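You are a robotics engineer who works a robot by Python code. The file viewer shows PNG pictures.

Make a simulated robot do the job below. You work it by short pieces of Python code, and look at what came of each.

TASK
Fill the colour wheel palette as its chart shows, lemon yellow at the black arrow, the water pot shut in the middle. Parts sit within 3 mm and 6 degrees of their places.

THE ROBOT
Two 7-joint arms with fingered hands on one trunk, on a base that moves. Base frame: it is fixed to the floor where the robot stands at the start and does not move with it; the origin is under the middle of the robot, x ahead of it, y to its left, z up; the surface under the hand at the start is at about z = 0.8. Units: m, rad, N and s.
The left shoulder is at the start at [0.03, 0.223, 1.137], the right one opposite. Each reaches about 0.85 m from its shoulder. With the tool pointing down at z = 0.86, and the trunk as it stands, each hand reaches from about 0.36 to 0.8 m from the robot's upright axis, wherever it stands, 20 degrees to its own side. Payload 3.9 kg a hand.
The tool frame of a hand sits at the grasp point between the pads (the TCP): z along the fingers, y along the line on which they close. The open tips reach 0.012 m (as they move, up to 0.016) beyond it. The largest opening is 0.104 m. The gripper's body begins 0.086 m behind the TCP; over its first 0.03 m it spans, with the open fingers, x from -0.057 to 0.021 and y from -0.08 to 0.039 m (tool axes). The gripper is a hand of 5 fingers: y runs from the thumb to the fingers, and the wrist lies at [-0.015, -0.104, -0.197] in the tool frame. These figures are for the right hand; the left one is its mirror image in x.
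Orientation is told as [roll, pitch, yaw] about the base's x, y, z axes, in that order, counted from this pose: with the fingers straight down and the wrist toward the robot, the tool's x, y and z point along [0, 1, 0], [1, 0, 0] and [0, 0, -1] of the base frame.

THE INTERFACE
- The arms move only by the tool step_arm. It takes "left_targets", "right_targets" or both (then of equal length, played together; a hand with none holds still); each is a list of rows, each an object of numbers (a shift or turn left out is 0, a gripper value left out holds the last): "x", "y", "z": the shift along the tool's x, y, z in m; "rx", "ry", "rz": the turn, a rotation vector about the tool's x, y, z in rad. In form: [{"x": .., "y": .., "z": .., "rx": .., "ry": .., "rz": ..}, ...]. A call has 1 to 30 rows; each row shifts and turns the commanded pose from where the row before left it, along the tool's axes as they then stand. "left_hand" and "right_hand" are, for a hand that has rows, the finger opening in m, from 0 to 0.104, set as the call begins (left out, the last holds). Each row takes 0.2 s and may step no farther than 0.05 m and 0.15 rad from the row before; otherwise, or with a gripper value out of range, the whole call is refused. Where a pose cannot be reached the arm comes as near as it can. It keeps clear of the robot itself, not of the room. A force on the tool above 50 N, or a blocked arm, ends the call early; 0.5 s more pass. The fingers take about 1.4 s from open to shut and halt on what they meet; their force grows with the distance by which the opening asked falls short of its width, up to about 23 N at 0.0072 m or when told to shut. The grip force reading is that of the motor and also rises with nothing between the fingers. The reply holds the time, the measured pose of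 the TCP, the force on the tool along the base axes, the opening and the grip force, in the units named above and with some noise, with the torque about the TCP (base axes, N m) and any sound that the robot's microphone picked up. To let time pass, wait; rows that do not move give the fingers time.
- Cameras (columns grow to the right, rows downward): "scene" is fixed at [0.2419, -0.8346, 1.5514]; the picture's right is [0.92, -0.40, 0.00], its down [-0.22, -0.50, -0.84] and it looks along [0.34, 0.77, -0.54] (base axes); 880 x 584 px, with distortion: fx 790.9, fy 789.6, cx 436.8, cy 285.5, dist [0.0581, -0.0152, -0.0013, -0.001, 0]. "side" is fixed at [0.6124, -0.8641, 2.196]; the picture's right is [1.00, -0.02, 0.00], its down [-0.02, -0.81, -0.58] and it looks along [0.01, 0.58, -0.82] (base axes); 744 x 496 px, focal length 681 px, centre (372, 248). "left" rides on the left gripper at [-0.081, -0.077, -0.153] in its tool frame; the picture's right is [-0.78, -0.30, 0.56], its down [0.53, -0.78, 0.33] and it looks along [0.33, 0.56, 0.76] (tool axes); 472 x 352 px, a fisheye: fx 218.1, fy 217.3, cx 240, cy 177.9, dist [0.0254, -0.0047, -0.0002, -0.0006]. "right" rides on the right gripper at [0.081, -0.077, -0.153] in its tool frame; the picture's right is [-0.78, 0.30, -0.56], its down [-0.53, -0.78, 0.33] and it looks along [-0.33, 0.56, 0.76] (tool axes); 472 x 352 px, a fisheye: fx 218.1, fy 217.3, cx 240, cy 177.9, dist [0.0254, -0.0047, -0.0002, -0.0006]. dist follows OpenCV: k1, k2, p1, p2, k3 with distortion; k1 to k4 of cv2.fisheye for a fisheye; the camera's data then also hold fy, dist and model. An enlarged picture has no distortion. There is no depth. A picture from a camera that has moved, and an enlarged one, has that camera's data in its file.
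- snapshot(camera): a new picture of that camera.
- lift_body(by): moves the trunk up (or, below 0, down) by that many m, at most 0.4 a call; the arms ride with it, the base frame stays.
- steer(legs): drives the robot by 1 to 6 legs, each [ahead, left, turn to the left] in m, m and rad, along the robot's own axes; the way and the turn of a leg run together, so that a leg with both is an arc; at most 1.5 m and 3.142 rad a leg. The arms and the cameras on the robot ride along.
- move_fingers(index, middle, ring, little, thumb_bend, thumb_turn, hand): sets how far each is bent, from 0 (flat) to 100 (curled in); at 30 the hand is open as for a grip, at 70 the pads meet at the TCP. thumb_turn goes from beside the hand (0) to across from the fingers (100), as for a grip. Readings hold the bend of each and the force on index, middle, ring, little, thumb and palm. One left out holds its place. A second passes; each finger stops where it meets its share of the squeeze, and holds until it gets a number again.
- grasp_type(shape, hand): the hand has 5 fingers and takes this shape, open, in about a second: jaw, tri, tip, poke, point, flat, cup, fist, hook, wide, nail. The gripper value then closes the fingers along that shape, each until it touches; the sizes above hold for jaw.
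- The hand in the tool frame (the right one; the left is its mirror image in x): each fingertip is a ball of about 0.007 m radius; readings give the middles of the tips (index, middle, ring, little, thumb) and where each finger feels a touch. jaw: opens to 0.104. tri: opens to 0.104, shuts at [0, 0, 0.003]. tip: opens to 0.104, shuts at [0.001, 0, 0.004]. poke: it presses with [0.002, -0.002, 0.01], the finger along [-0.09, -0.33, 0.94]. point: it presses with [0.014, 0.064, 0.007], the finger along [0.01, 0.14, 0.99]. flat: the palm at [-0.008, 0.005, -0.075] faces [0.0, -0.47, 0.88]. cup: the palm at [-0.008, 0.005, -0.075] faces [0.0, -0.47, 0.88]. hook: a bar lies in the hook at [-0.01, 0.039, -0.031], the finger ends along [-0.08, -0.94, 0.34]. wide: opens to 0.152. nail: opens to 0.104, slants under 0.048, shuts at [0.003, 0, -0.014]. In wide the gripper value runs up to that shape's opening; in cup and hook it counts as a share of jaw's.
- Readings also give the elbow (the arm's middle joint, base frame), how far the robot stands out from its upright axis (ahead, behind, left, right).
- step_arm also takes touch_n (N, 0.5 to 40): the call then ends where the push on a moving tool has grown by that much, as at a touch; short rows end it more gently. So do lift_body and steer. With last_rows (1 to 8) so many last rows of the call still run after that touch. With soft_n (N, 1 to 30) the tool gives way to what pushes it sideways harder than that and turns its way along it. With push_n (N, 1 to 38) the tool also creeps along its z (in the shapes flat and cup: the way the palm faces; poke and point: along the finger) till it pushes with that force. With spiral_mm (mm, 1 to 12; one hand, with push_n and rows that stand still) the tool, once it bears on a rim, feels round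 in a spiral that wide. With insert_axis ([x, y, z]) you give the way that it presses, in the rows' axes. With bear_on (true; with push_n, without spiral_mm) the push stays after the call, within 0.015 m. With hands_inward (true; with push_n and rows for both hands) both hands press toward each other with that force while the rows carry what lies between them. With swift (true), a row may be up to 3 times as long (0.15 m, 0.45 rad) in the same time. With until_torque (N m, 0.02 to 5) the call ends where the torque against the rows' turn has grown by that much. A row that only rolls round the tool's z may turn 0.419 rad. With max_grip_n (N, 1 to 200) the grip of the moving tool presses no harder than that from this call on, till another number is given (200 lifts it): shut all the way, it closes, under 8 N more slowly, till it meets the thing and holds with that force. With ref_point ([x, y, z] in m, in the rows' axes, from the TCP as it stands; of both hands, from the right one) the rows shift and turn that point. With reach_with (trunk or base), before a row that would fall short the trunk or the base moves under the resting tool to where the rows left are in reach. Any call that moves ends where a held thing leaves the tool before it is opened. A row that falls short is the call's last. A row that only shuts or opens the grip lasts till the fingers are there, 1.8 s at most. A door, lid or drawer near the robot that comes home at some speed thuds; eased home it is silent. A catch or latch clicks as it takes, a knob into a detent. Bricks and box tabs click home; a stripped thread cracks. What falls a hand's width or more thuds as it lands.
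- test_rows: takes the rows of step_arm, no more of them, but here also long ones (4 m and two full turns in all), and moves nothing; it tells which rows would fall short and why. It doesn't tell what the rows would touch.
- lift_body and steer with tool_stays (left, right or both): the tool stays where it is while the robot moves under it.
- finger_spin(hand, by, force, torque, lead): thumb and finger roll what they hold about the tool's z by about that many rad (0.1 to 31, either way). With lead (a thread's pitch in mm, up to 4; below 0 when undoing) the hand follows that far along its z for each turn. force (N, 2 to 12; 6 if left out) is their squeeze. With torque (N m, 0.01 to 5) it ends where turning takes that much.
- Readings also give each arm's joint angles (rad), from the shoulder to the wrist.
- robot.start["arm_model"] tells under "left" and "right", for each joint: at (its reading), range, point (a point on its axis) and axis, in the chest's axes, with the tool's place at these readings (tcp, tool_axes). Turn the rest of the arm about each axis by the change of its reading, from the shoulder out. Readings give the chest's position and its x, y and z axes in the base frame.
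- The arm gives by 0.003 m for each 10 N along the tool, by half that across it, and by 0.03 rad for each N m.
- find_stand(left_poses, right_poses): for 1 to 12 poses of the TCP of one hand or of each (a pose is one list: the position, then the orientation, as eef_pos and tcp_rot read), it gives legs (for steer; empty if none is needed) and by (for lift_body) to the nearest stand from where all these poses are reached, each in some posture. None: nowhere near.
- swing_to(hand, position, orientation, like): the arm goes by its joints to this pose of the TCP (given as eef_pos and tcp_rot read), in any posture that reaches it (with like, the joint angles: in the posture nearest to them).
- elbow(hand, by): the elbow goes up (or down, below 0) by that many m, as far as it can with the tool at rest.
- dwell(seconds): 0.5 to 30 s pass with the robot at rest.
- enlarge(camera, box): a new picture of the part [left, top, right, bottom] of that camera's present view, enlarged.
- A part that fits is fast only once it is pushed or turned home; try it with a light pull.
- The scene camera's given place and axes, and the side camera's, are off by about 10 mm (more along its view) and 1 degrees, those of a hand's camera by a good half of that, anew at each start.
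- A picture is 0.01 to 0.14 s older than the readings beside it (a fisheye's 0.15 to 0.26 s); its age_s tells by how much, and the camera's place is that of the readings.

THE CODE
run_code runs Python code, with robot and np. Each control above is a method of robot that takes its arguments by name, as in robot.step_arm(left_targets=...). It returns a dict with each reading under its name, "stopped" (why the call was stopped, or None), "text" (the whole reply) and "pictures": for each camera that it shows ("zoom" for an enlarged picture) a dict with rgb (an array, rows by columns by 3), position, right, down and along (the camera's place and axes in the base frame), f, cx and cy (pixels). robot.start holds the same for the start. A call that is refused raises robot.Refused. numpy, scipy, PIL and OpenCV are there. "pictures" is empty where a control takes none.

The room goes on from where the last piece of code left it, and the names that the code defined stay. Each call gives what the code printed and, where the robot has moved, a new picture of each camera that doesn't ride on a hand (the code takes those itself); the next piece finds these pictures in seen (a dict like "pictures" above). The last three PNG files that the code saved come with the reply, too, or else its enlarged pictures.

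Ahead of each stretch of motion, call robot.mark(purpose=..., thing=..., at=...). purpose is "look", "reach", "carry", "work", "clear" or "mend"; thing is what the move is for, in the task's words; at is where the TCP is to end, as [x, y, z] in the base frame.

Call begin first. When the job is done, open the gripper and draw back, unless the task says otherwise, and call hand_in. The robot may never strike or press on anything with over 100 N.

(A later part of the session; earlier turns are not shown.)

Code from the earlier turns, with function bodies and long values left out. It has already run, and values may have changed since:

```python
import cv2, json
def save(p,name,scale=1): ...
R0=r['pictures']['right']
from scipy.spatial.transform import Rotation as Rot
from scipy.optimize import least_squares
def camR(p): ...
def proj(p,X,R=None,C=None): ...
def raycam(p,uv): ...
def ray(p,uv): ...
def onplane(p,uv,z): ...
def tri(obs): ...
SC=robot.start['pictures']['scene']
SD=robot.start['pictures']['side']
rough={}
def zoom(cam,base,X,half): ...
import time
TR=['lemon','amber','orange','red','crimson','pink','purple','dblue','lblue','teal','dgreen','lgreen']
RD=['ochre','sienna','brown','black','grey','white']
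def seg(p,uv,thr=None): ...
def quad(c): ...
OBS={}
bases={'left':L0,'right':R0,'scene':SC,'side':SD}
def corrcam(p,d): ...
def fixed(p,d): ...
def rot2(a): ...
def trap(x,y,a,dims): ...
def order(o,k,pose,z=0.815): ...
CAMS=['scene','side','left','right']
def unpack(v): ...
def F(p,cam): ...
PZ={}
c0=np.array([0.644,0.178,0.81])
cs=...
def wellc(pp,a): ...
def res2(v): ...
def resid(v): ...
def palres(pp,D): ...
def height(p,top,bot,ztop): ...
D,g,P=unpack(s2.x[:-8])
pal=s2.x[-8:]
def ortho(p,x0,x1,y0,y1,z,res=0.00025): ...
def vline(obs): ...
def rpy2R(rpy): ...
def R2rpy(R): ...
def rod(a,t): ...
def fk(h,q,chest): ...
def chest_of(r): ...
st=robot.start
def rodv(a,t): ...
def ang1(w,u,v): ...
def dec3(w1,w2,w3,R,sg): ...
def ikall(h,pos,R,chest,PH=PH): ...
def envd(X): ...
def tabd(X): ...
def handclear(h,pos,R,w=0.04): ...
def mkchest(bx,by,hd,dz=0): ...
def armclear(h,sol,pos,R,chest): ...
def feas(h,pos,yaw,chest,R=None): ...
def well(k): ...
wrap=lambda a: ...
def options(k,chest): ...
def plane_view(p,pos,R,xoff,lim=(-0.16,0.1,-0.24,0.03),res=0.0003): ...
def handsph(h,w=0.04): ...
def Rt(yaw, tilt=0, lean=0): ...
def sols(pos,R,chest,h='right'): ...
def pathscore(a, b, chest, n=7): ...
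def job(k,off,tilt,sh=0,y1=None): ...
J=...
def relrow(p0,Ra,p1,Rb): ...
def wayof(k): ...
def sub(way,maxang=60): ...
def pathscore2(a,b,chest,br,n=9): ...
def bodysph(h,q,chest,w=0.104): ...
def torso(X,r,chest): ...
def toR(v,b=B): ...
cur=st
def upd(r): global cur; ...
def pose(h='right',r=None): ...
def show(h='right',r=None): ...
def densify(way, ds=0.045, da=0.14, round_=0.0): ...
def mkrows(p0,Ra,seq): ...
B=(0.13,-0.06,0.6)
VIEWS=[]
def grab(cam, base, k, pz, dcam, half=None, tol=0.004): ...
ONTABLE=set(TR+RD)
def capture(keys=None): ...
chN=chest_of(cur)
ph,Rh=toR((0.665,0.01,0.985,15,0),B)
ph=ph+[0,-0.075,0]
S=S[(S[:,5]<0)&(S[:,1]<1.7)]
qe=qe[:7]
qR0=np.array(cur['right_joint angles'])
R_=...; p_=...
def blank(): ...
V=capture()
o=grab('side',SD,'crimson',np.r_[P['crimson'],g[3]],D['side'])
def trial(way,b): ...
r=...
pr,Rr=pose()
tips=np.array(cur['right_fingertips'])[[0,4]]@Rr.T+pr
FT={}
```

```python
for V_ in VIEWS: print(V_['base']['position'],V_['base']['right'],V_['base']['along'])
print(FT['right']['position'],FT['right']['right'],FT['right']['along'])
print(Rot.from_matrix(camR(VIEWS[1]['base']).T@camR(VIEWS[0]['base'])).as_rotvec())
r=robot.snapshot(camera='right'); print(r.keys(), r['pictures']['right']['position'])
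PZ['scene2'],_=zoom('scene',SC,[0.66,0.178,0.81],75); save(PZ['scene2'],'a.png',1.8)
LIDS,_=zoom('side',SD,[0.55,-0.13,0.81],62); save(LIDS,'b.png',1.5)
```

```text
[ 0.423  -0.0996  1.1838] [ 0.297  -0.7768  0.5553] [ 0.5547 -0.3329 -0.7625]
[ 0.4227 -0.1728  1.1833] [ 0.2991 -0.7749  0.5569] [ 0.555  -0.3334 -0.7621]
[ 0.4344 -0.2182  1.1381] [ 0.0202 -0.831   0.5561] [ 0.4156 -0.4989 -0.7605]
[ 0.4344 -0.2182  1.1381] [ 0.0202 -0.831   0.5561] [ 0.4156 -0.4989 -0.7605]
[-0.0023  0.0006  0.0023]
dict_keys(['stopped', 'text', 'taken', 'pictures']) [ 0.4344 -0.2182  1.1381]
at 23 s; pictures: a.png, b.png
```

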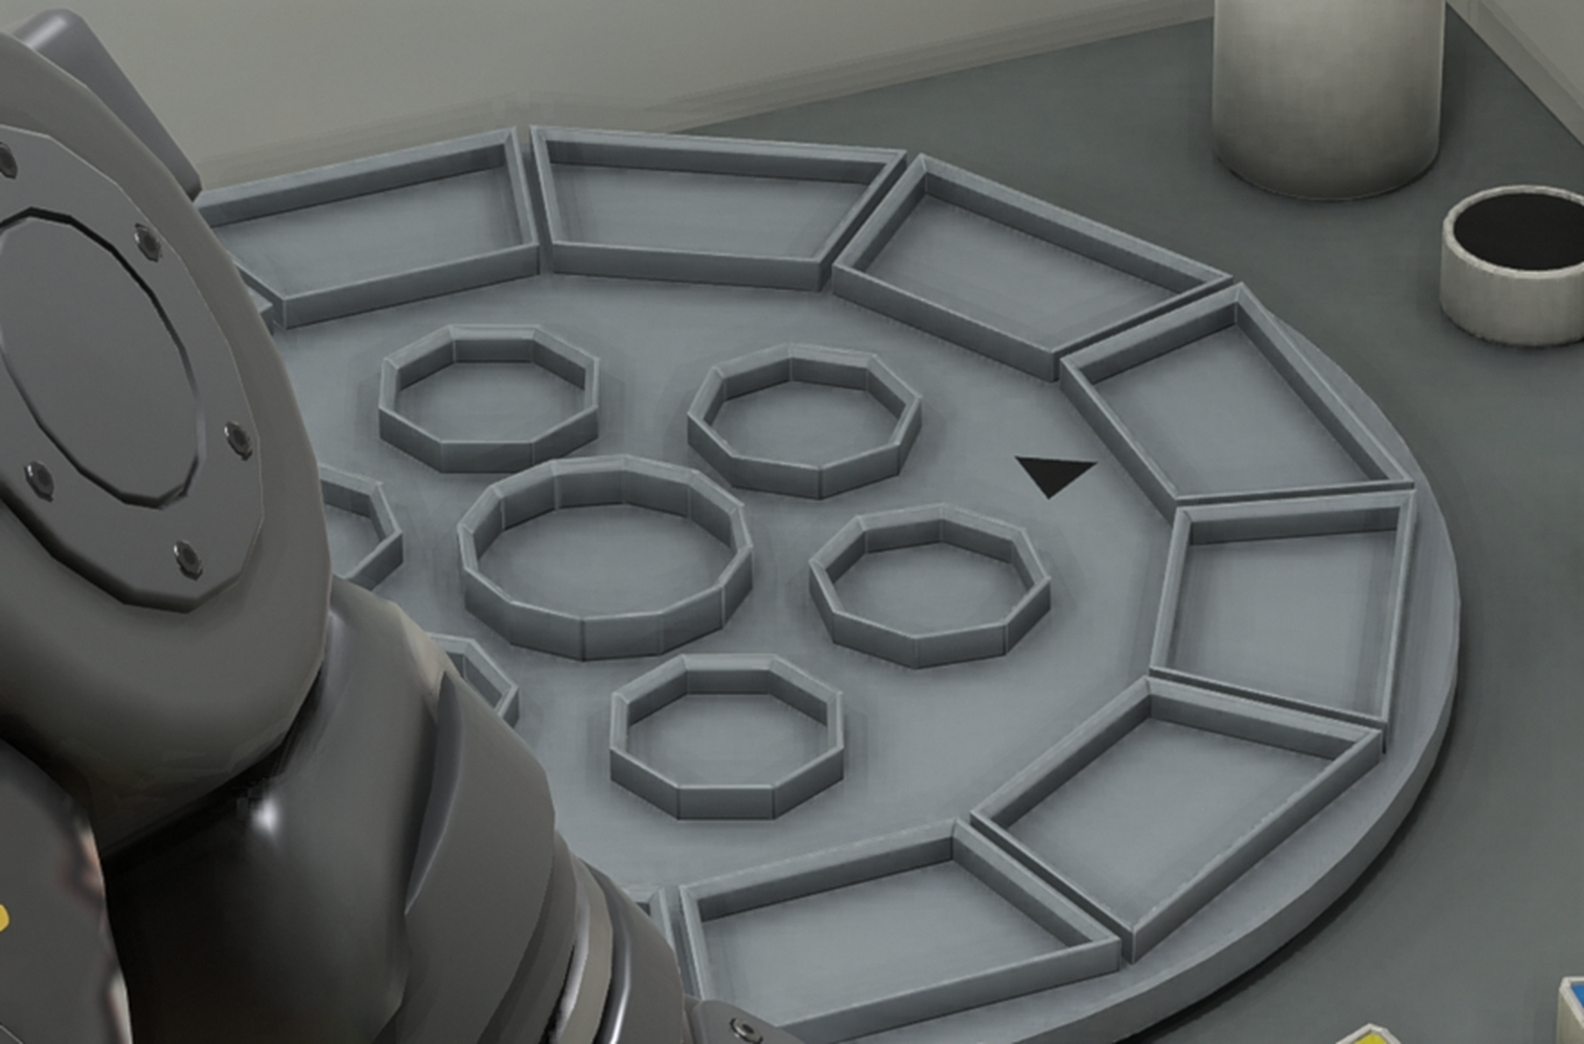

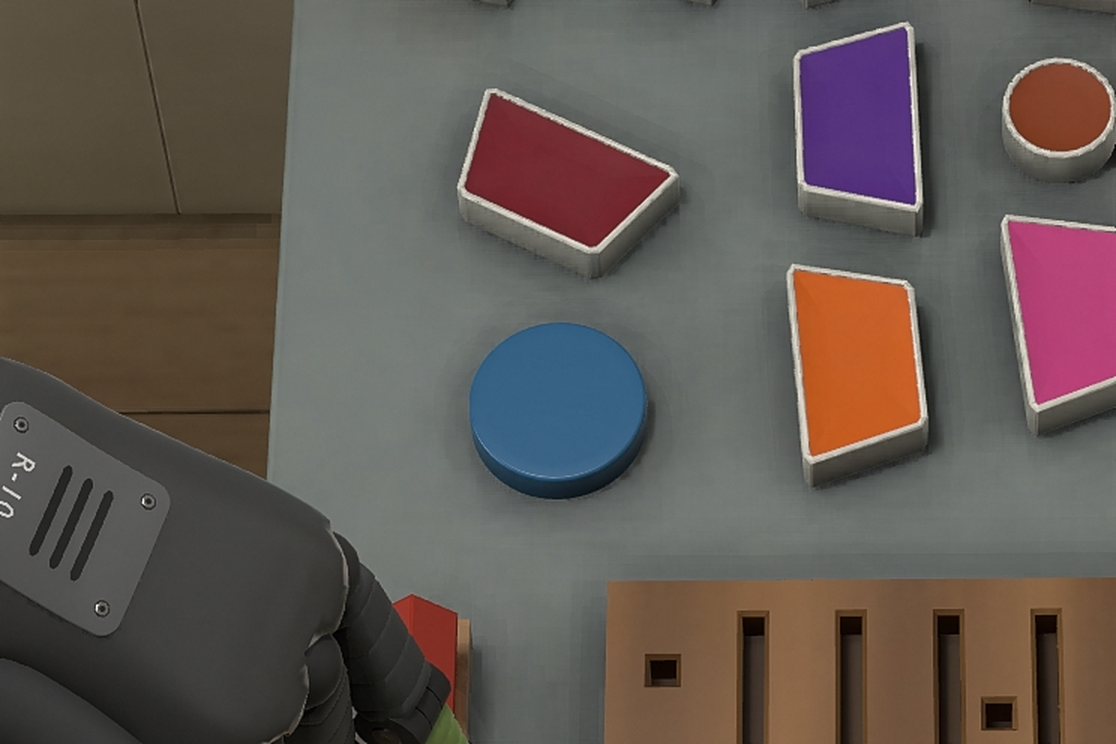

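```python
cs['scene2']=(1.8,{90:[(283,301),(539,244),None,(516,128)],60:[(552,244),(822,263),(530,126),(906,152)],30:[(833,266),(1053,354),(921,155),(1232,277)],0:[(1060,359),(1173,498),(1241,284),(1414,485)],
-30:[(1177,508),(1149,668),(1415,491),(1386,722)],-60:[(1146,678),(971,813),(1383,734),(1134,934)],-90:[(957,819),(680,886),(1119,939),None]})
OBS={k:o for k,o in OBS.items() if k[0]!='right'}
TIPS=[(2,'scene',FT['scene'],0,np.array((1468,597))/2),(2,'scene',FT['scene'],4,np.array((175,675))/2),(2,'side',FT['side'],0,np.array((1108,541))/2),(2,'right',FT['right'],0,np.array((557,217))/2),(2,'right',FT['right'],4,np.array((391,714))/2)]
def nominal():
    ts=[];Rs=[]
    for V in VIEWS:
        p_,R_=pose('right',V['read']); ts.append(R_.T@(V['base']['position']-p_)); Rs.append(camR(V['base'])@R_)
    return np.mean(ts,0),Rot.from_matrix(np.array(Rs)).mean().as_matrix()
def toolmeas(V,nom):
    p1,R1=pose('right',V['read']); R2=camR(V['base']).T@nom[1]; p2=V['base']['position']-R2@nom[0]
    return (p1+p2)/2,Rot.from_matrix(np.array([R1,R2])).mean().as_matrix()
def camfromtool(p_,R_,nom,d):
    Rc=nom[1]@R_.T; C=p_+R_@nom[0]; return Rot.from_rotvec(d[3:]).as_matrix()@Rc, C+d[:3]@Rc
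KK=TR+RD
def BA(verbose=True):
    global D,g,P,pal,NOM,TV
    NOM=nominal(); TM=[toolmeas(V,NOM) for V in VIEWS]; n=len(VIEWS)
    def tools(v): return [(TM[i][0]+v[90+6*i:93+6*i],Rot.from_rotvec(v[93+6*i:96+6*i]).as_matrix()@TM[i][1]) for i in range(n)]
    def one(o,k,R,C,Pk,g_,sig):
        s_=np.linalg.norm(o['p']['position']-rough[k])/o['p']['f']/sig
        if k in TR: return (proj(o['p'],np.c_[trap(*Pk,g_[:3]),np.full(4,g_[3])],R,C)-o['qo']).ravel()*s_
        return (proj(o['p'],[*Pk[:2],g_[3]],R,C)[0]-o['e'][0])*s_
    def f(v):
        D_,g_,P_=unpack(v); pp=v[82:90]; T=tools(v); r=[]; CC={c:corrcam(bases[c],D_[c]) for c in CAMS}
        for (cam,k),o in OBS.items(): r.append(one(o,k,*CC[cam],P_[k],g_,0.0003))
        HC=[camfromtool(*T[i],NOM,D_['right']) for i in range(n)]
        for i,V in enumerate(VIEWS):
            for k,o in V['obs'].items(): r.append(one(o,k,*HC[i],P_[k],g_,0.0003))
            r.append(v[90+6*i:93+6*i]/0.0005); r.append(v[93+6*i:96+6*i]/0.0014)
            for a,j,z,uv in V.get('wells',[]):
                r.append((proj(z,wellc(pp,a)[j],*HC[i])[0]-uv)*np.linalg.norm(z['position']-c0)/z['f']/0.0004)
        for cam,(sc,W) in cs.items():
            s_=np.linalg.norm(PZ[cam]['position']-c0)/PZ[cam]['f']/0.0005
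            for a,l in W.items():
                u=proj(PZ[cam],wellc(pp,a),*CC[cam.rstrip('2')])
                for i in range(4):
                    if l[i] is not None: r.append((u[i]-np.array(l[i])/sc)*s_)
        for i,cam,z,j,uv in TIPS:
            X=T[i][0]+T[i][1]@np.array(VIEWS[i]['read']['right_fingertips'][j]); RC=HC[i] if cam=='right' else CC[cam]
            r.append((proj(z,X,*RC)[0]-uv)*np.linalg.norm(z['position']-TM[i][0])/z['f']/0.0009)
        for c in CAMS:
            sp,sr=(0.008,0.012) if c in('scene','side') else (0.004,0.007); r.append(D_[c]/np.array([sp,sp,sp*1.5,sr,sr,sr]))
        r.append([P_[k][2] for k in RD]); return np.concatenate(r)
    v0=np.r_[np.concatenate([D[c] for c in CAMS]),g,np.concatenate([P[k] for k in KK]),pal,np.zeros(6*n)]
    s_=least_squares(f,v0,x_scale=0.01,max_nfev=12); D,g,P=unpack(s_.x.copy()); pal=s_.x[82:90].copy(); TV=tools(s_.x)
    sd=np.sqrt(np.diag(np.linalg.inv(s_.jac.T@s_.jac)))
    if verbose:
        print('rms %.2f max %.1f'%(np.sqrt(np.mean(s_.fun**2)),np.abs(s_.fun).max()),'g',g,'sd z',sd[27].round(4),'pal',pal,sd[82:86]); print('Dr',D['right'],sd[18:24]); print('lemon',P['lemon'],sd[28:31]); print('view noise',s_.x[90:].reshape(-1,6)[-4:])
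BA()
robot.mark(purpose='reach',thing='lemon yellow pan',at=[0.685,-0.008,0.812])
r=upd(robot.steer(legs=[[0.138,-0.012,0.57]])); show(); print([l for l in r['text'].split('\n') if not l.startswith(('left_','right_'))])
```

```text
rms 0.70 max 2.9 g [0.0527 0.0379 0.0279 0.8154] sd z 0.001 pal [ 0.6382  0.177  -0.0189  0.8182  0.0892  0.1264  0.0229  0.0327] [0.0014 0.0016 0.0029 0.001 ]
Dr [-0.0044  0.0034 -0.0122 -0.0043  0.003   0.0021] [0.0006 0.0006 0.0009 0.0018 0.0014 0.0023]
lemon [ 0.6832 -0.0091  0.0858] [0.0011 0.0012 0.0034]
view noise [[ 0.0005 -0.0003 -0.0005 -0.001  -0.0011  0.0013]
 [-0.0005 -0.0001  0.0003  0.0008  0.0005 -0.0008]
 [-0.      0.0004  0.0001  0.0003  0.0002 -0.0001]]
t 25.0 stop None pos [0.6732, 0.0037, 0.9858] rpy [ 0.1 -0.1 13.1] F [-0.3, 0.3, -0.7] w 0.0978 ff [0.1, 0.0, 0.0, 0.1, 0.1, 0.0] q [ 1.57  0.97 -1.33  2.09  0.99 -1.65  1.38] elb [0.5866, -0.3329, 1.1283]
['time_s: 25.0', 'trunk travel left (down, up): [-0.254, 0.137]', 'robot x, y, heading: [0.1343, -0.046, 0.569]', 'stands out: [0.546, 0.392, 0.315, 0.553]', 'chest position: [0.126, -0.0543, 1.1385]', 'chest axes: [[0.8419, 0.5352, -0.0689], [-0.5365, 0.8439, 0.0008], [0.0586, 0.0363, 0.9976]]', 'stops so far: 1']
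at 25 s; pictures: scene, side
```

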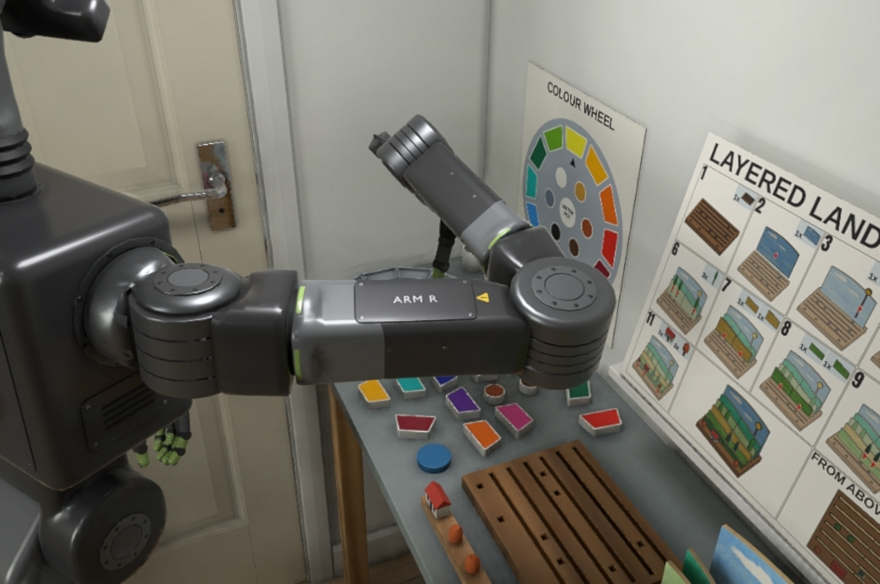

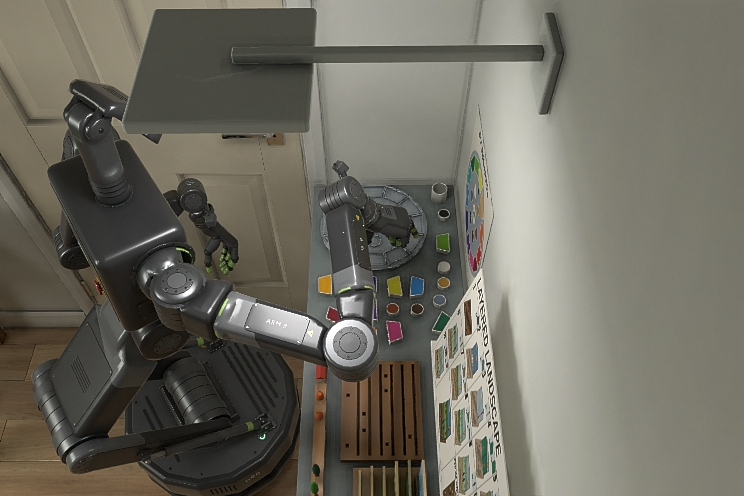

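```python
V=capture(); BA()
def summary(r):
    ex=[l for l in r['text'].split('\n') if not l.startswith(('left_','right_','time_s','trunk travel','robot x','stands out','chest','stops so far','left joints','right joints'))]
    if ex: print('   !!',ex)
def go(way,hand=None,ds=0.045,da=0.14,round_=0.02,check=True,**kw):
    p0,Ra=pose(); seq=densify([(p0,Ra)]+[(np.array(p,float),R) for p,R in way],ds,da,round_); rows=mkrows(p0,Ra,seq)
    assert len(rows)<=30,len(rows)
    if check:
        t=robot.test_rows(right_targets=rows)['text']
        assert t.startswith('every row'),t
    if hand is not None: kw['right_hand']=float(hand)
    r=upd(robot.step_arm(right_targets=rows,**kw)); show(); summary(r); return r
go([([*P['lemon'][:2],0.86],Rt(np.degrees(P['lemon'][2])))],hand=0.04)
print(cur['right_fingertips'],cur['chest position'])
V=capture(); save(V['base'],'a.png',2)
pr,Rr=pose(); tips=np.array(cur['right_fingertips'])[[0,4]]@Rr.T+pr
for cam,fn in zip(['right','side'],'bc'):
    FT[cam],_=zoom(cam,V['base'] if cam=='right' else SD,pr,70 if cam=='right' else 62)
    im=cv2.resize(FT[cam]['rgb'],None,fx=2,fy=2,interpolation=cv2.INTER_CUBIC); fz=F(FT[cam],cam)
    for X in tips:
        u=proj(fz,X)[0]*2; rad=0.007*fz['f']/((X-fz['position'])@fz['along'])*2; cv2.circle(im,tuple(np.round(u).astype(int)),int(rad),(255,0,0),1); print(cam,u,rad)
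    save(im,fn+'.png')
```

```text
view 3 ['lemon', 'amber', 'orange', 'crimson', 'purple', 'dblue', 'lblue', 'teal', 'lgreen', 'ochre', 'brown', 'black', 'grey'] mount [ 0.0799 -0.0777 -0.1525] [ 0.6747 -0.6736 -2.5081]
rms 0.71 max 3.2 g [0.0528 0.038  0.028  0.815 ] sd z 0.0008 pal [ 0.6402  0.1778 -0.0222  0.8179  0.0895  0.1267  0.0229  0.0328] [0.0008 0.0008 0.0018 0.0008]
Dr [-0.0045  0.0024 -0.0127 -0.0023  0.0021  0.    ] [0.0006 0.0005 0.0007 0.0013 0.0011 0.0015]
lemon [ 0.6848 -0.009   0.0826] [0.0007 0.0007 0.0024]
view noise [[ 0.0009 -0.0001 -0.0004 -0.0011 -0.0013  0.0013]
 [-0.0003 -0.0002  0.0004  0.0006  0.0004 -0.0007]
 [-0.0001  0.0003  0.0002  0.0001  0.0003  0.0001]
 [-0.0004  0.     -0.0001  0.0004  0.0004 -0.0006]]
t 31.9 stop None pos [0.6826, -0.0148, 0.8626] rpy [0.2 0.2 4.7] F [-0.8, -0.2, -0.6] w 0.0418 ff [0.1, 0.0, 0.0, 0.0, 0.0, 0.1] q [ 1.34  0.99 -1.46  2.06  0.71 -1.52  1.59] elb [0.5816, -0.3392, 1.0782]
[[0.0009, 0.0233, 0.0029], [-0.009, -0.0042, -0.0478], [-0.0257, -0.0076, -0.0559], [-0.0372, -0.0083, -0.0617], [0.0, -0.0296, 0.0023]] [0.1258, -0.0543, 1.1381]
view 4 ['lemon', 'orange', 'purple', 'dblue', 'teal', 'lgreen', 'ochre', 'black'] mount [ 0.0818 -0.0767 -0.1532] [ 0.6752 -0.6732 -2.5051]
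right [527.794  293.1591] 43.76496622219659
right [431.3589 608.6227] 50.80828272063231
side [875.7811 435.3482] 35.867367779763256
side [607.14   462.7577] 35.96285602232121
at 32 s; pictures: scene, side, a.png, b.png, c.png
```

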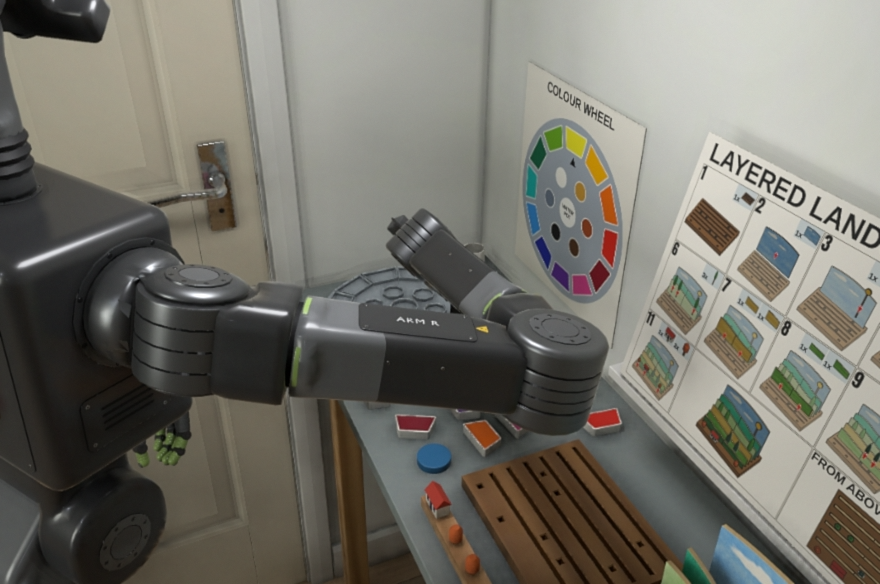

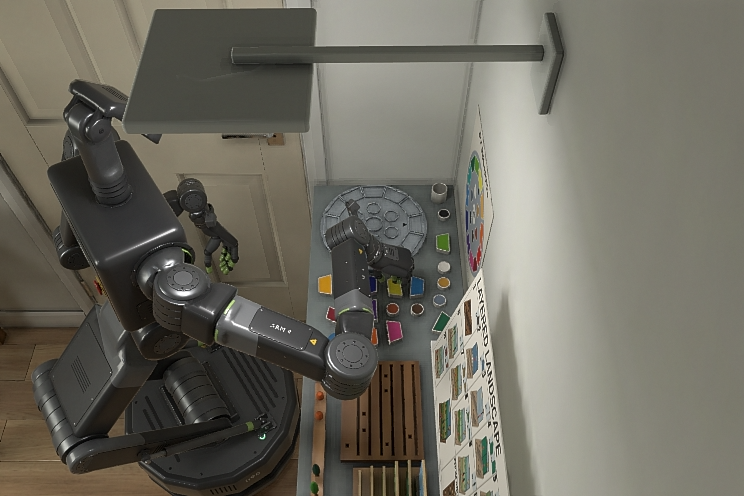

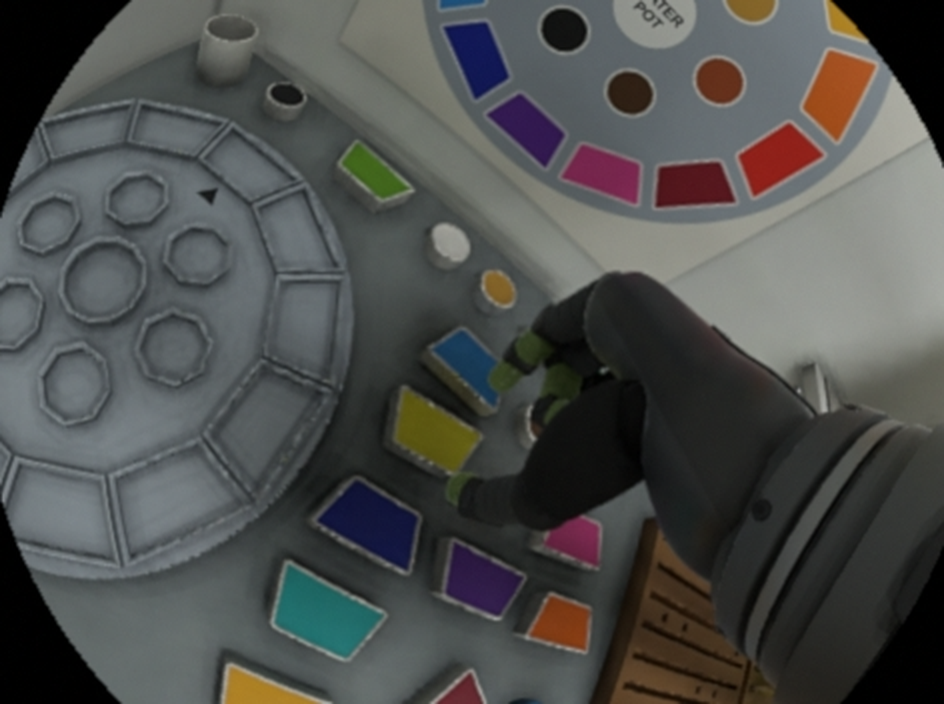

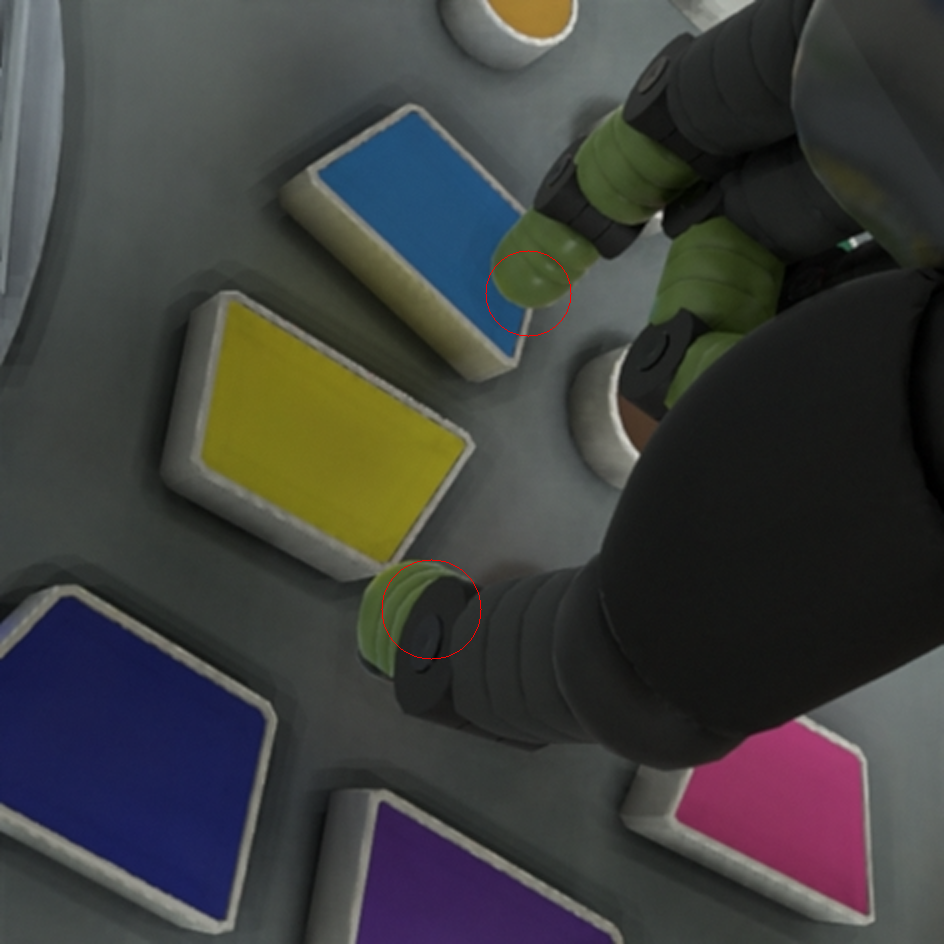

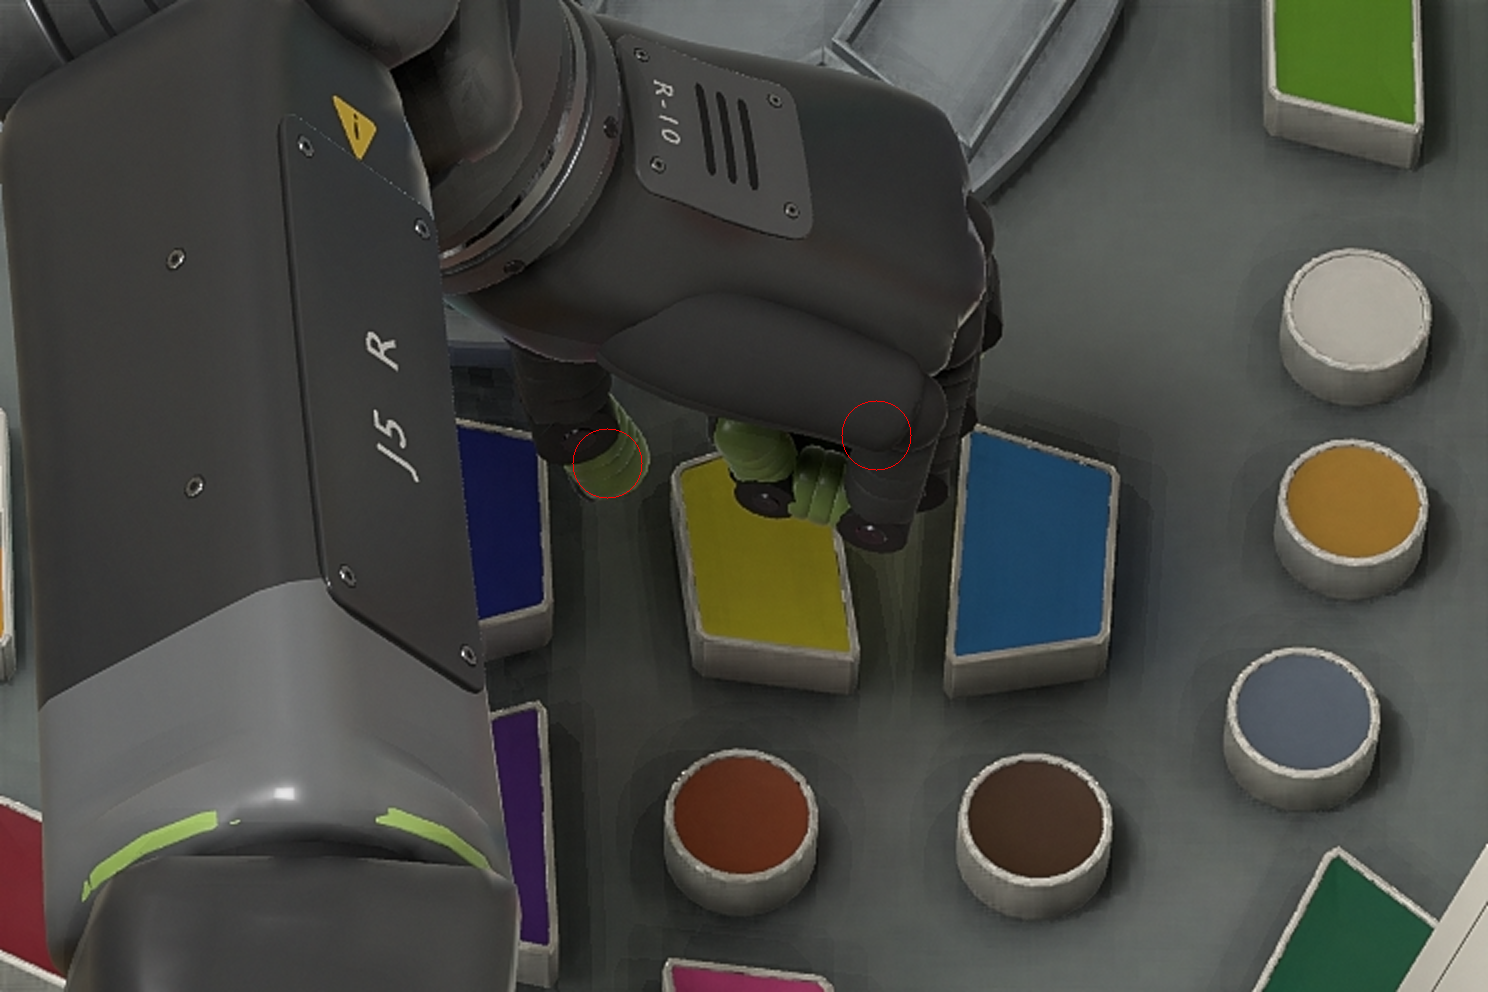

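```python
def pnp(V):
    p0,Ra=toolmeas(V,NOM)
    def f(v):
        R,C=camfromtool(p0+v[:3],Rot.from_rotvec(v[3:]).as_matrix()@Ra,NOM,D['right']); r=[]
        for k,o in V['obs'].items():
            s_=np.linalg.norm(o['p']['position']-rough[k])/o['p']['f']/0.0003
            r.append((proj(o['p'],np.c_[trap(*P[k],g[:3]),np.full(4,g[3])],R,C)-o['qo']).ravel()*s_ if k in TR else (proj(o['p'],[*P[k][:2],g[3]],R,C)[0]-o['e'][0])*s_)
        return np.concatenate(r)
    s_=least_squares(f,np.zeros(6),x_scale=0.01); return p0+s_.x[:3],s_.x,np.sqrt(np.mean(s_.fun**2))
print(pnp(VIEWS[4])); print(pnp(VIEWS[3]))
r=upd(robot.dwell(seconds=0.5)); show(); print(r['right_fingertips'],r['right_bend'])
r=robot.snapshot(camera='right'); print(r['pictures']['right']['position'],VIEWS[4]['base']['position'],[o['p']['position'] for o in VIEWS[4]['obs'].values()]); blank()
```

```text
(array([ 0.6822, -0.0142,  0.8624]), array([-0.0005, -0.    , -0.0003, -0.0013, -0.0017,  0.0011]), np.float64(0.6843851485187938))
(array([0.6724, 0.0033, 0.9853]), array([-0.0004, -0.    , -0.0001,  0.0007,  0.0006, -0.0006]), np.float64(0.6664007537096303))
t 32.4 stop None pos [0.6827, -0.0147, 0.8629] rpy [0.2 0.2 4.8] F [0.8, -0.4, -0.4] w 0.0398 ff [0.0, 0.1, 0.0, 0.1, 0.1, 0.0] q [ 1.34  0.99 -1.46  2.06  0.71 -1.52  1.59] elb [0.581, -0.34, 1.0807]
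[[0.0013, 0.0267, 0.004], [-0.0088, -0.0038, -0.0472], [-0.0251, -0.0078, -0.0547], [-0.0362, -0.008, -0.0624], [0.0, -0.0296, 0.0023]] [54.0, 93.0, 95.0, 96.0, 55.0, 100.0]
[0.6    0.0599 1.0167] [0.6    0.0599 1.0164] [array([0.6   , 0.0599, 1.0164]), array([0.6   , 0.0599, 1.0164]), array([0.6   , 0.0599, 1.0164]), array([0.6   , 0.0599, 1.0164]), array([0.6   , 0.0599, 1.0164]), array([0.6   , 0.0599, 1.0164]), array([0.6   , 0.0599, 1.0164]), array([0.6   , 0.0599, 1.0164])]
at 32 s; pictures: scene, side, z.png
```

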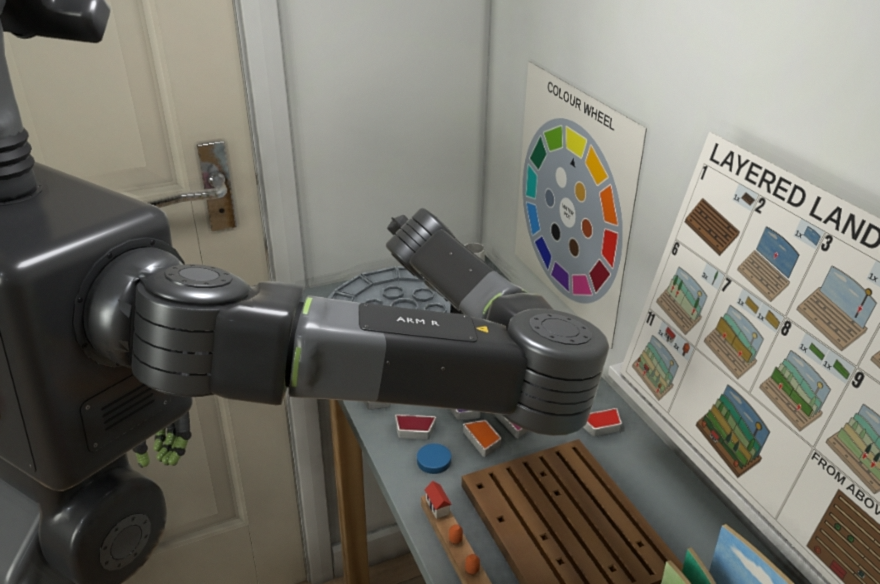

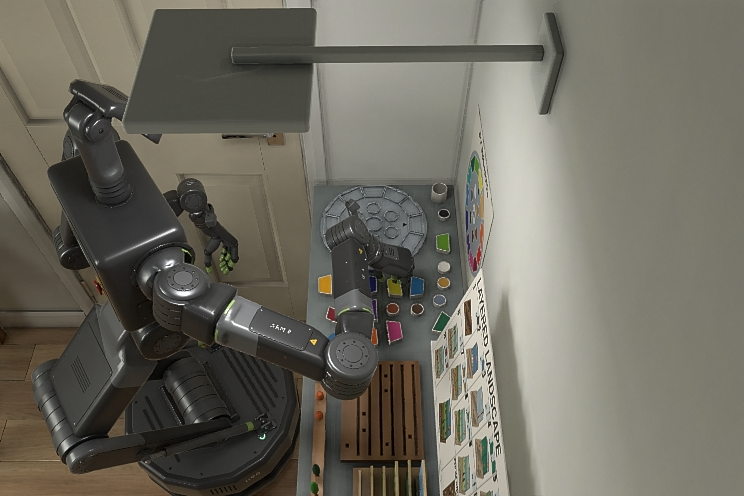

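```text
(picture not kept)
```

```python
def cmdpose():
    key='right fingertips at the last pose, as now bent (base frame)'
    T=np.array(robot.test_rows(right_targets=[dict(z=0.0)])[key]); pr,Rr=pose()
    return (T-(np.array(cur['right_fingertips'])@Rr.T+pr)).mean(0)
print('cmd - meas',cmdpose())
VIEWS[4]['read']={k:v for k,v in cur.items() if k!='pictures'}
BA()
r=robot.snapshot(camera='right'); b_=r['pictures']['right']
z,_=zoom('right',b_,pr,50); im=cv2.resize(z['rgb'],None,fx=2,fy=2,interpolation=cv2.INTER_CUBIC); R,C=camfromtool(*TV[4],NOM,D['right'])
tips=np.array(cur['right_fingertips'])[[0,4]]@TV[4][1].T+TV[4][0]
for X in tips:
    u=proj(z,X,R,C)[0]*2; rad=0.007*z['f']/((X-C)@R[2])*2; cv2.circle(im,tuple(np.round(u).astype(int)),int(rad),(255,0,0),1); print(u,rad)
save(im,'a.png'); ZT4=z
print(robot.test_rows(right_targets=mkrows(*pose(),densify([pose(),(np.array([*P['lemon'][:2],0.83]),Rt(4.8))],round_=0.02)))['text'])
```

```text
cmd - meas [ 0.0011  0.0057 -0.0041]
rms 0.70 max 3.3 g [0.0528 0.038  0.028  0.8151] sd z 0.0008 pal [ 0.6405  0.1777 -0.0226  0.818   0.0895  0.1268  0.0229  0.0328] [0.0007 0.0007 0.0015 0.0008]
Dr [-0.0043  0.0025 -0.0128 -0.0021  0.0019 -0.0001] [0.0006 0.0005 0.0006 0.0011 0.001  0.0013]
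lemon [ 0.6849 -0.0091  0.0821] [0.0006 0.0006 0.0022]
view noise [[-0.0003 -0.0001  0.0005  0.0007  0.0005 -0.0007]
 [-0.0001  0.0003  0.0002  0.0003  0.0003 -0.    ]
 [-0.0003  0.     -0.0001  0.0005  0.0004 -0.0007]
 [-0.0003 -0.0001 -0.0003 -0.0004 -0.0002  0.0003]]
[545.9471 194.9696] 62.82091125885026
[405.0304 676.193 ] 73.81637720914537
every row is in reach
right fingertips at the last pose, as now bent (base frame): [[0.713, 0.0, 0.822], [0.683, -0.013, 0.873], [0.68, -0.029, 0.881], [0.681, -0.04, 0.888], [0.657, -0.006, 0.823]]
at 32 s; pictures: scene, side, a.png
```

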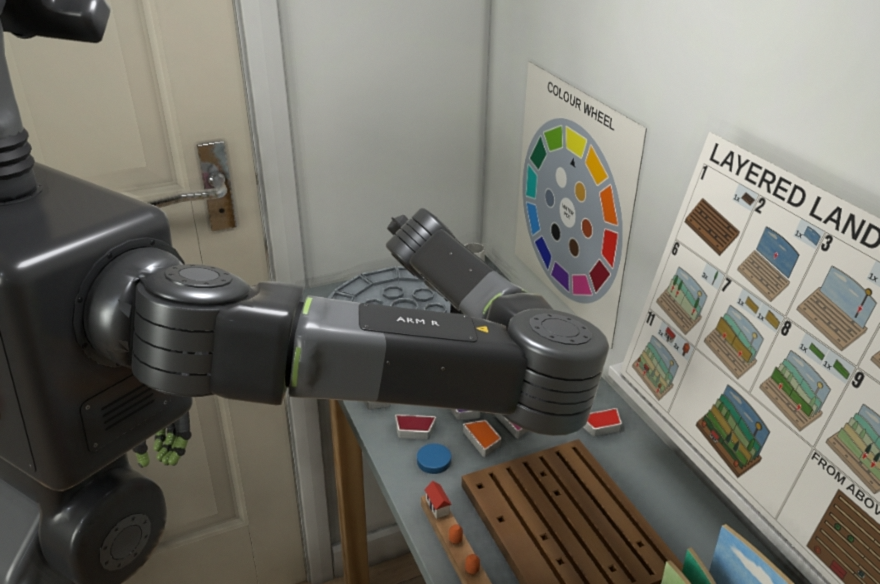

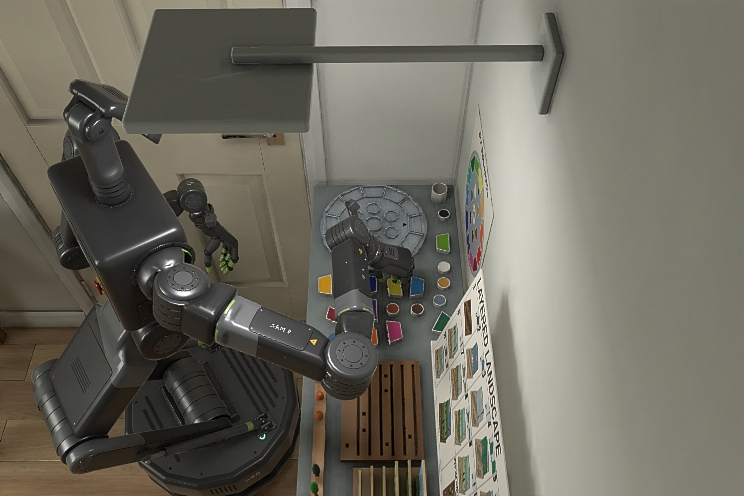

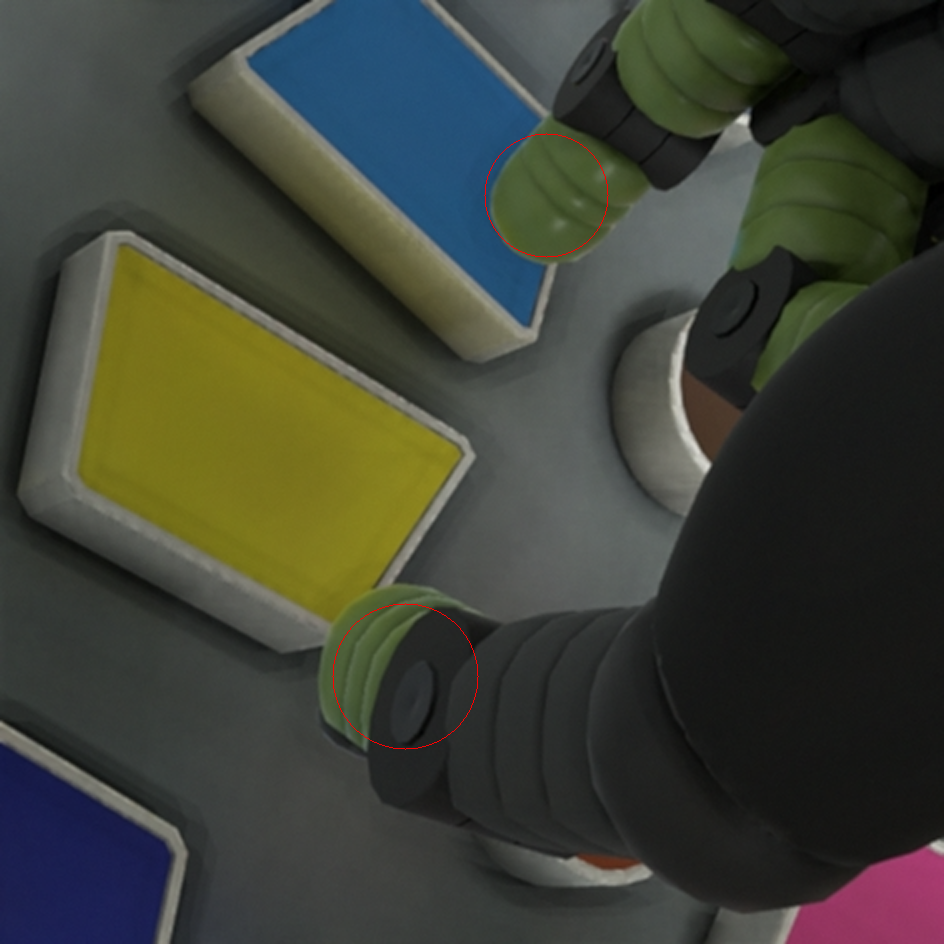

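```python
KEY='right fingertips at the last pose, as now bent (base frame)'
def getcmd():
    tp=np.array(cur['right_fingertips']); A=[];Bq=[]
    for d in([0.1003,0,-0.1],[-0.1007,0.0004,-0.2],[0.0002,-0.1506,-0.0503],[0.0005,0.0602,-0.1507]):
        r=robot.test_rows(right_targets=[dict(x=d[0],y=d[1],z=d[2])]); A.append(tp[[0,4]]+d); Bq.append(np.array(r[KEY])[[0,4]])
    A=np.vstack(A);Bq=np.vstack(Bq); Rr,_=Rot.align_vectors(Bq-Bq.mean(0),A-A.mean(0)); Rm=Rr.as_matrix(); p_=Bq.mean(0)-Rm@A.mean(0)
    return p_,Rm,np.abs(A@Rm.T+p_-Bq).max()
t0=time.time(); c_=getcmd(); print(c_[0],np.degrees(R2rpy(c_[1])),c_[2],time.time()-t0)
CMD=[c_[0],c_[1]]
def applyrows(p_,R_,rows):
    for w in rows:
        p_=p_+R_@np.array([w.get(k,0) for k in 'xyz']); R_=R_@Rot.from_rotvec([w.get(k,0) for k in('rx','ry','rz')]).as_matrix()
    return [p_,R_]
def go(way,hand=None,ds=0.045,da=0.14,round_=0.02,check=True,tail=(),hold=0,**kw):
    global CMD
    p0,Ra=CMD; seq=densify([(p0,Ra)]+[(np.array(p,float),R) for p,R in way],ds,da,round_) if way else []
    seq+=[(np.array(p,float),R) for p,R in tail]
    rows=mkrows(p0,Ra,seq)+[dict(z=0.0)]*hold
    assert len(rows)<=30,len(rows)
    if check:
        t=robot.test_rows(right_targets=rows)['text']
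        assert t.startswith('every row'),t
    if hand is not None: kw['right_hand']=float(hand)
    r=upd(robot.step_arm(right_targets=rows,**kw)); CMD=applyrows(p0,Ra,rows)
    if r['stopped'] or 'push_n' in kw or 'soft_n' in kw: CMD=list(getcmd()[:2])
    show(); summary(r); p_,R_=pose(); print('   rows',len(rows),'meas-cmd mm',((p_-CMD[0])*1000).round(1),'deg',np.degrees(Rot.from_matrix(R_@CMD[1].T).as_rotvec()).round(2)); return r
Rg=Rt(np.degrees(P['lemon'][2])); pg=np.r_[P['lemon'][:2],0]+Rg@[0,0.001,0]
go([(pg+[0,0,0.832],Rg)],ds=0.016,hold=1)
blank()
```

```text
[ 0.6844 -0.009   0.8587] [ 0.0189 -0.1708  4.6549] 0.00066542686303106 0.6075267791748047
t 33.1 stop None pos [0.6832, -0.0133, 0.8348] rpy [0.2 0.2 4.7] F [0.4, 0.7, -0.1] w 0.0403 ff [0.0, 0.0, 0.0, 0.0, 0.0, 0.1] q [ 1.29  0.97 -1.48  2.03  0.65 -1.47  1.61] elb [0.5816, -0.3385, 1.0692]
   rows 3 meas-cmd mm [-2.7 -4.3  2.8] deg [ 0.21  0.19 -0.  ]
at 33 s; pictures: scene, side, z.png
```

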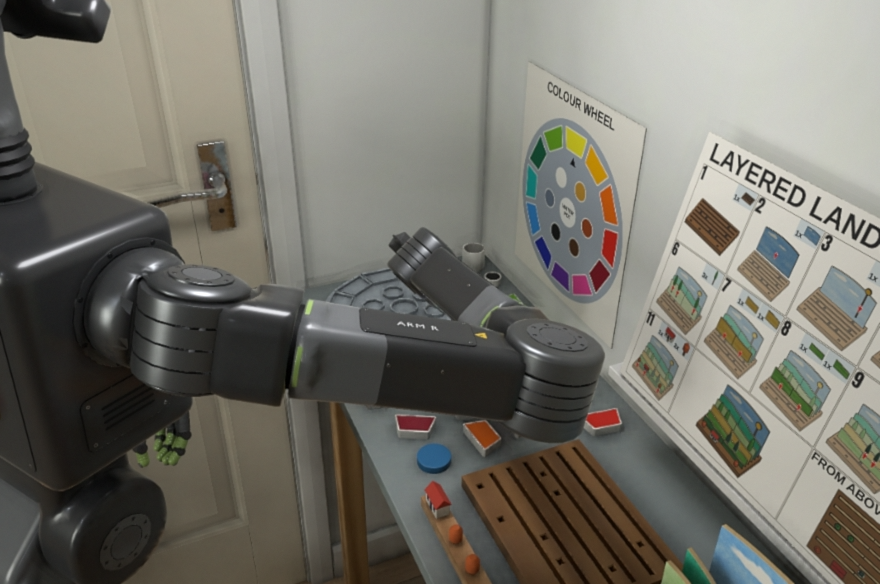

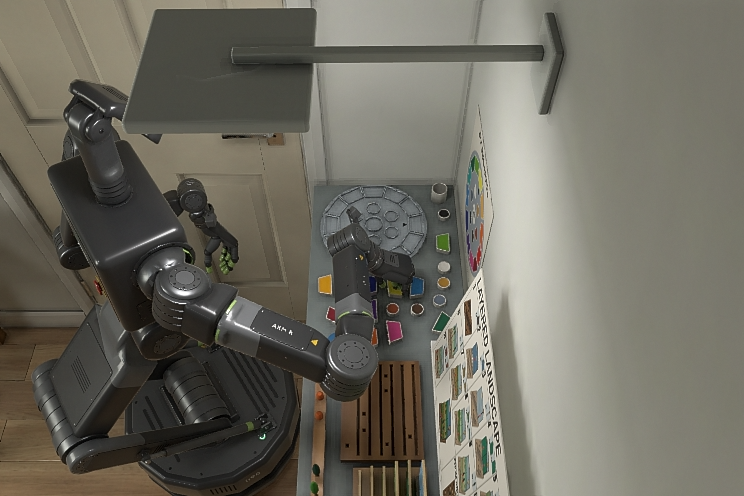

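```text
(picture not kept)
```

```python
def toolnow():
    r=robot.snapshot(camera='right'); V=dict(base=r['pictures']['right'],read={k:v for k,v in cur.items() if k!='pictures'},obs={}); return toolmeas(V,NOM),V
ERR=[]
def offset():
    (p_,R_),V=toolnow(); return p_-CMD[0],R_@CMD[1].T
def comp(p_,R_,off): return (np.array(p_)-off[0],off[1].T@R_)
off=offset(); print(off[0])
go([comp(pg+[0,0,0.815],Rg,off)],ds=0.01,round_=0,hold=1,touch_n=6)
(p_,R_),V=toolnow(); print('at',p_,'err',(p_-pg-[0,0,0.815])*1000)
z,_=zoom('right',V['base'],p_,60); save(z,'a.png',2)
```

```text
[-0.0016 -0.0033  0.0025]
t 34.5 stop None pos [0.686, -0.0074, 0.8136] rpy [-0.1  0.1  4.8] F [0.1, -0.2, 0.5] w 0.0403 ff [0.1, 0.0, 0.0, 0.0, 0.0, 0.1] q [ 1.25  0.94 -1.5   1.98  0.61 -1.45  1.62] elb [0.581, -0.3305, 1.0574]
   rows 3 meas-cmd mm [-1.5 -1.7  1.1] deg [0.11 0.23 0.17]
at [ 0.6856 -0.0076  0.8138] err [-0.2605  1.4448 -1.2263]
at 35 s; pictures: scene, side, a.png
```

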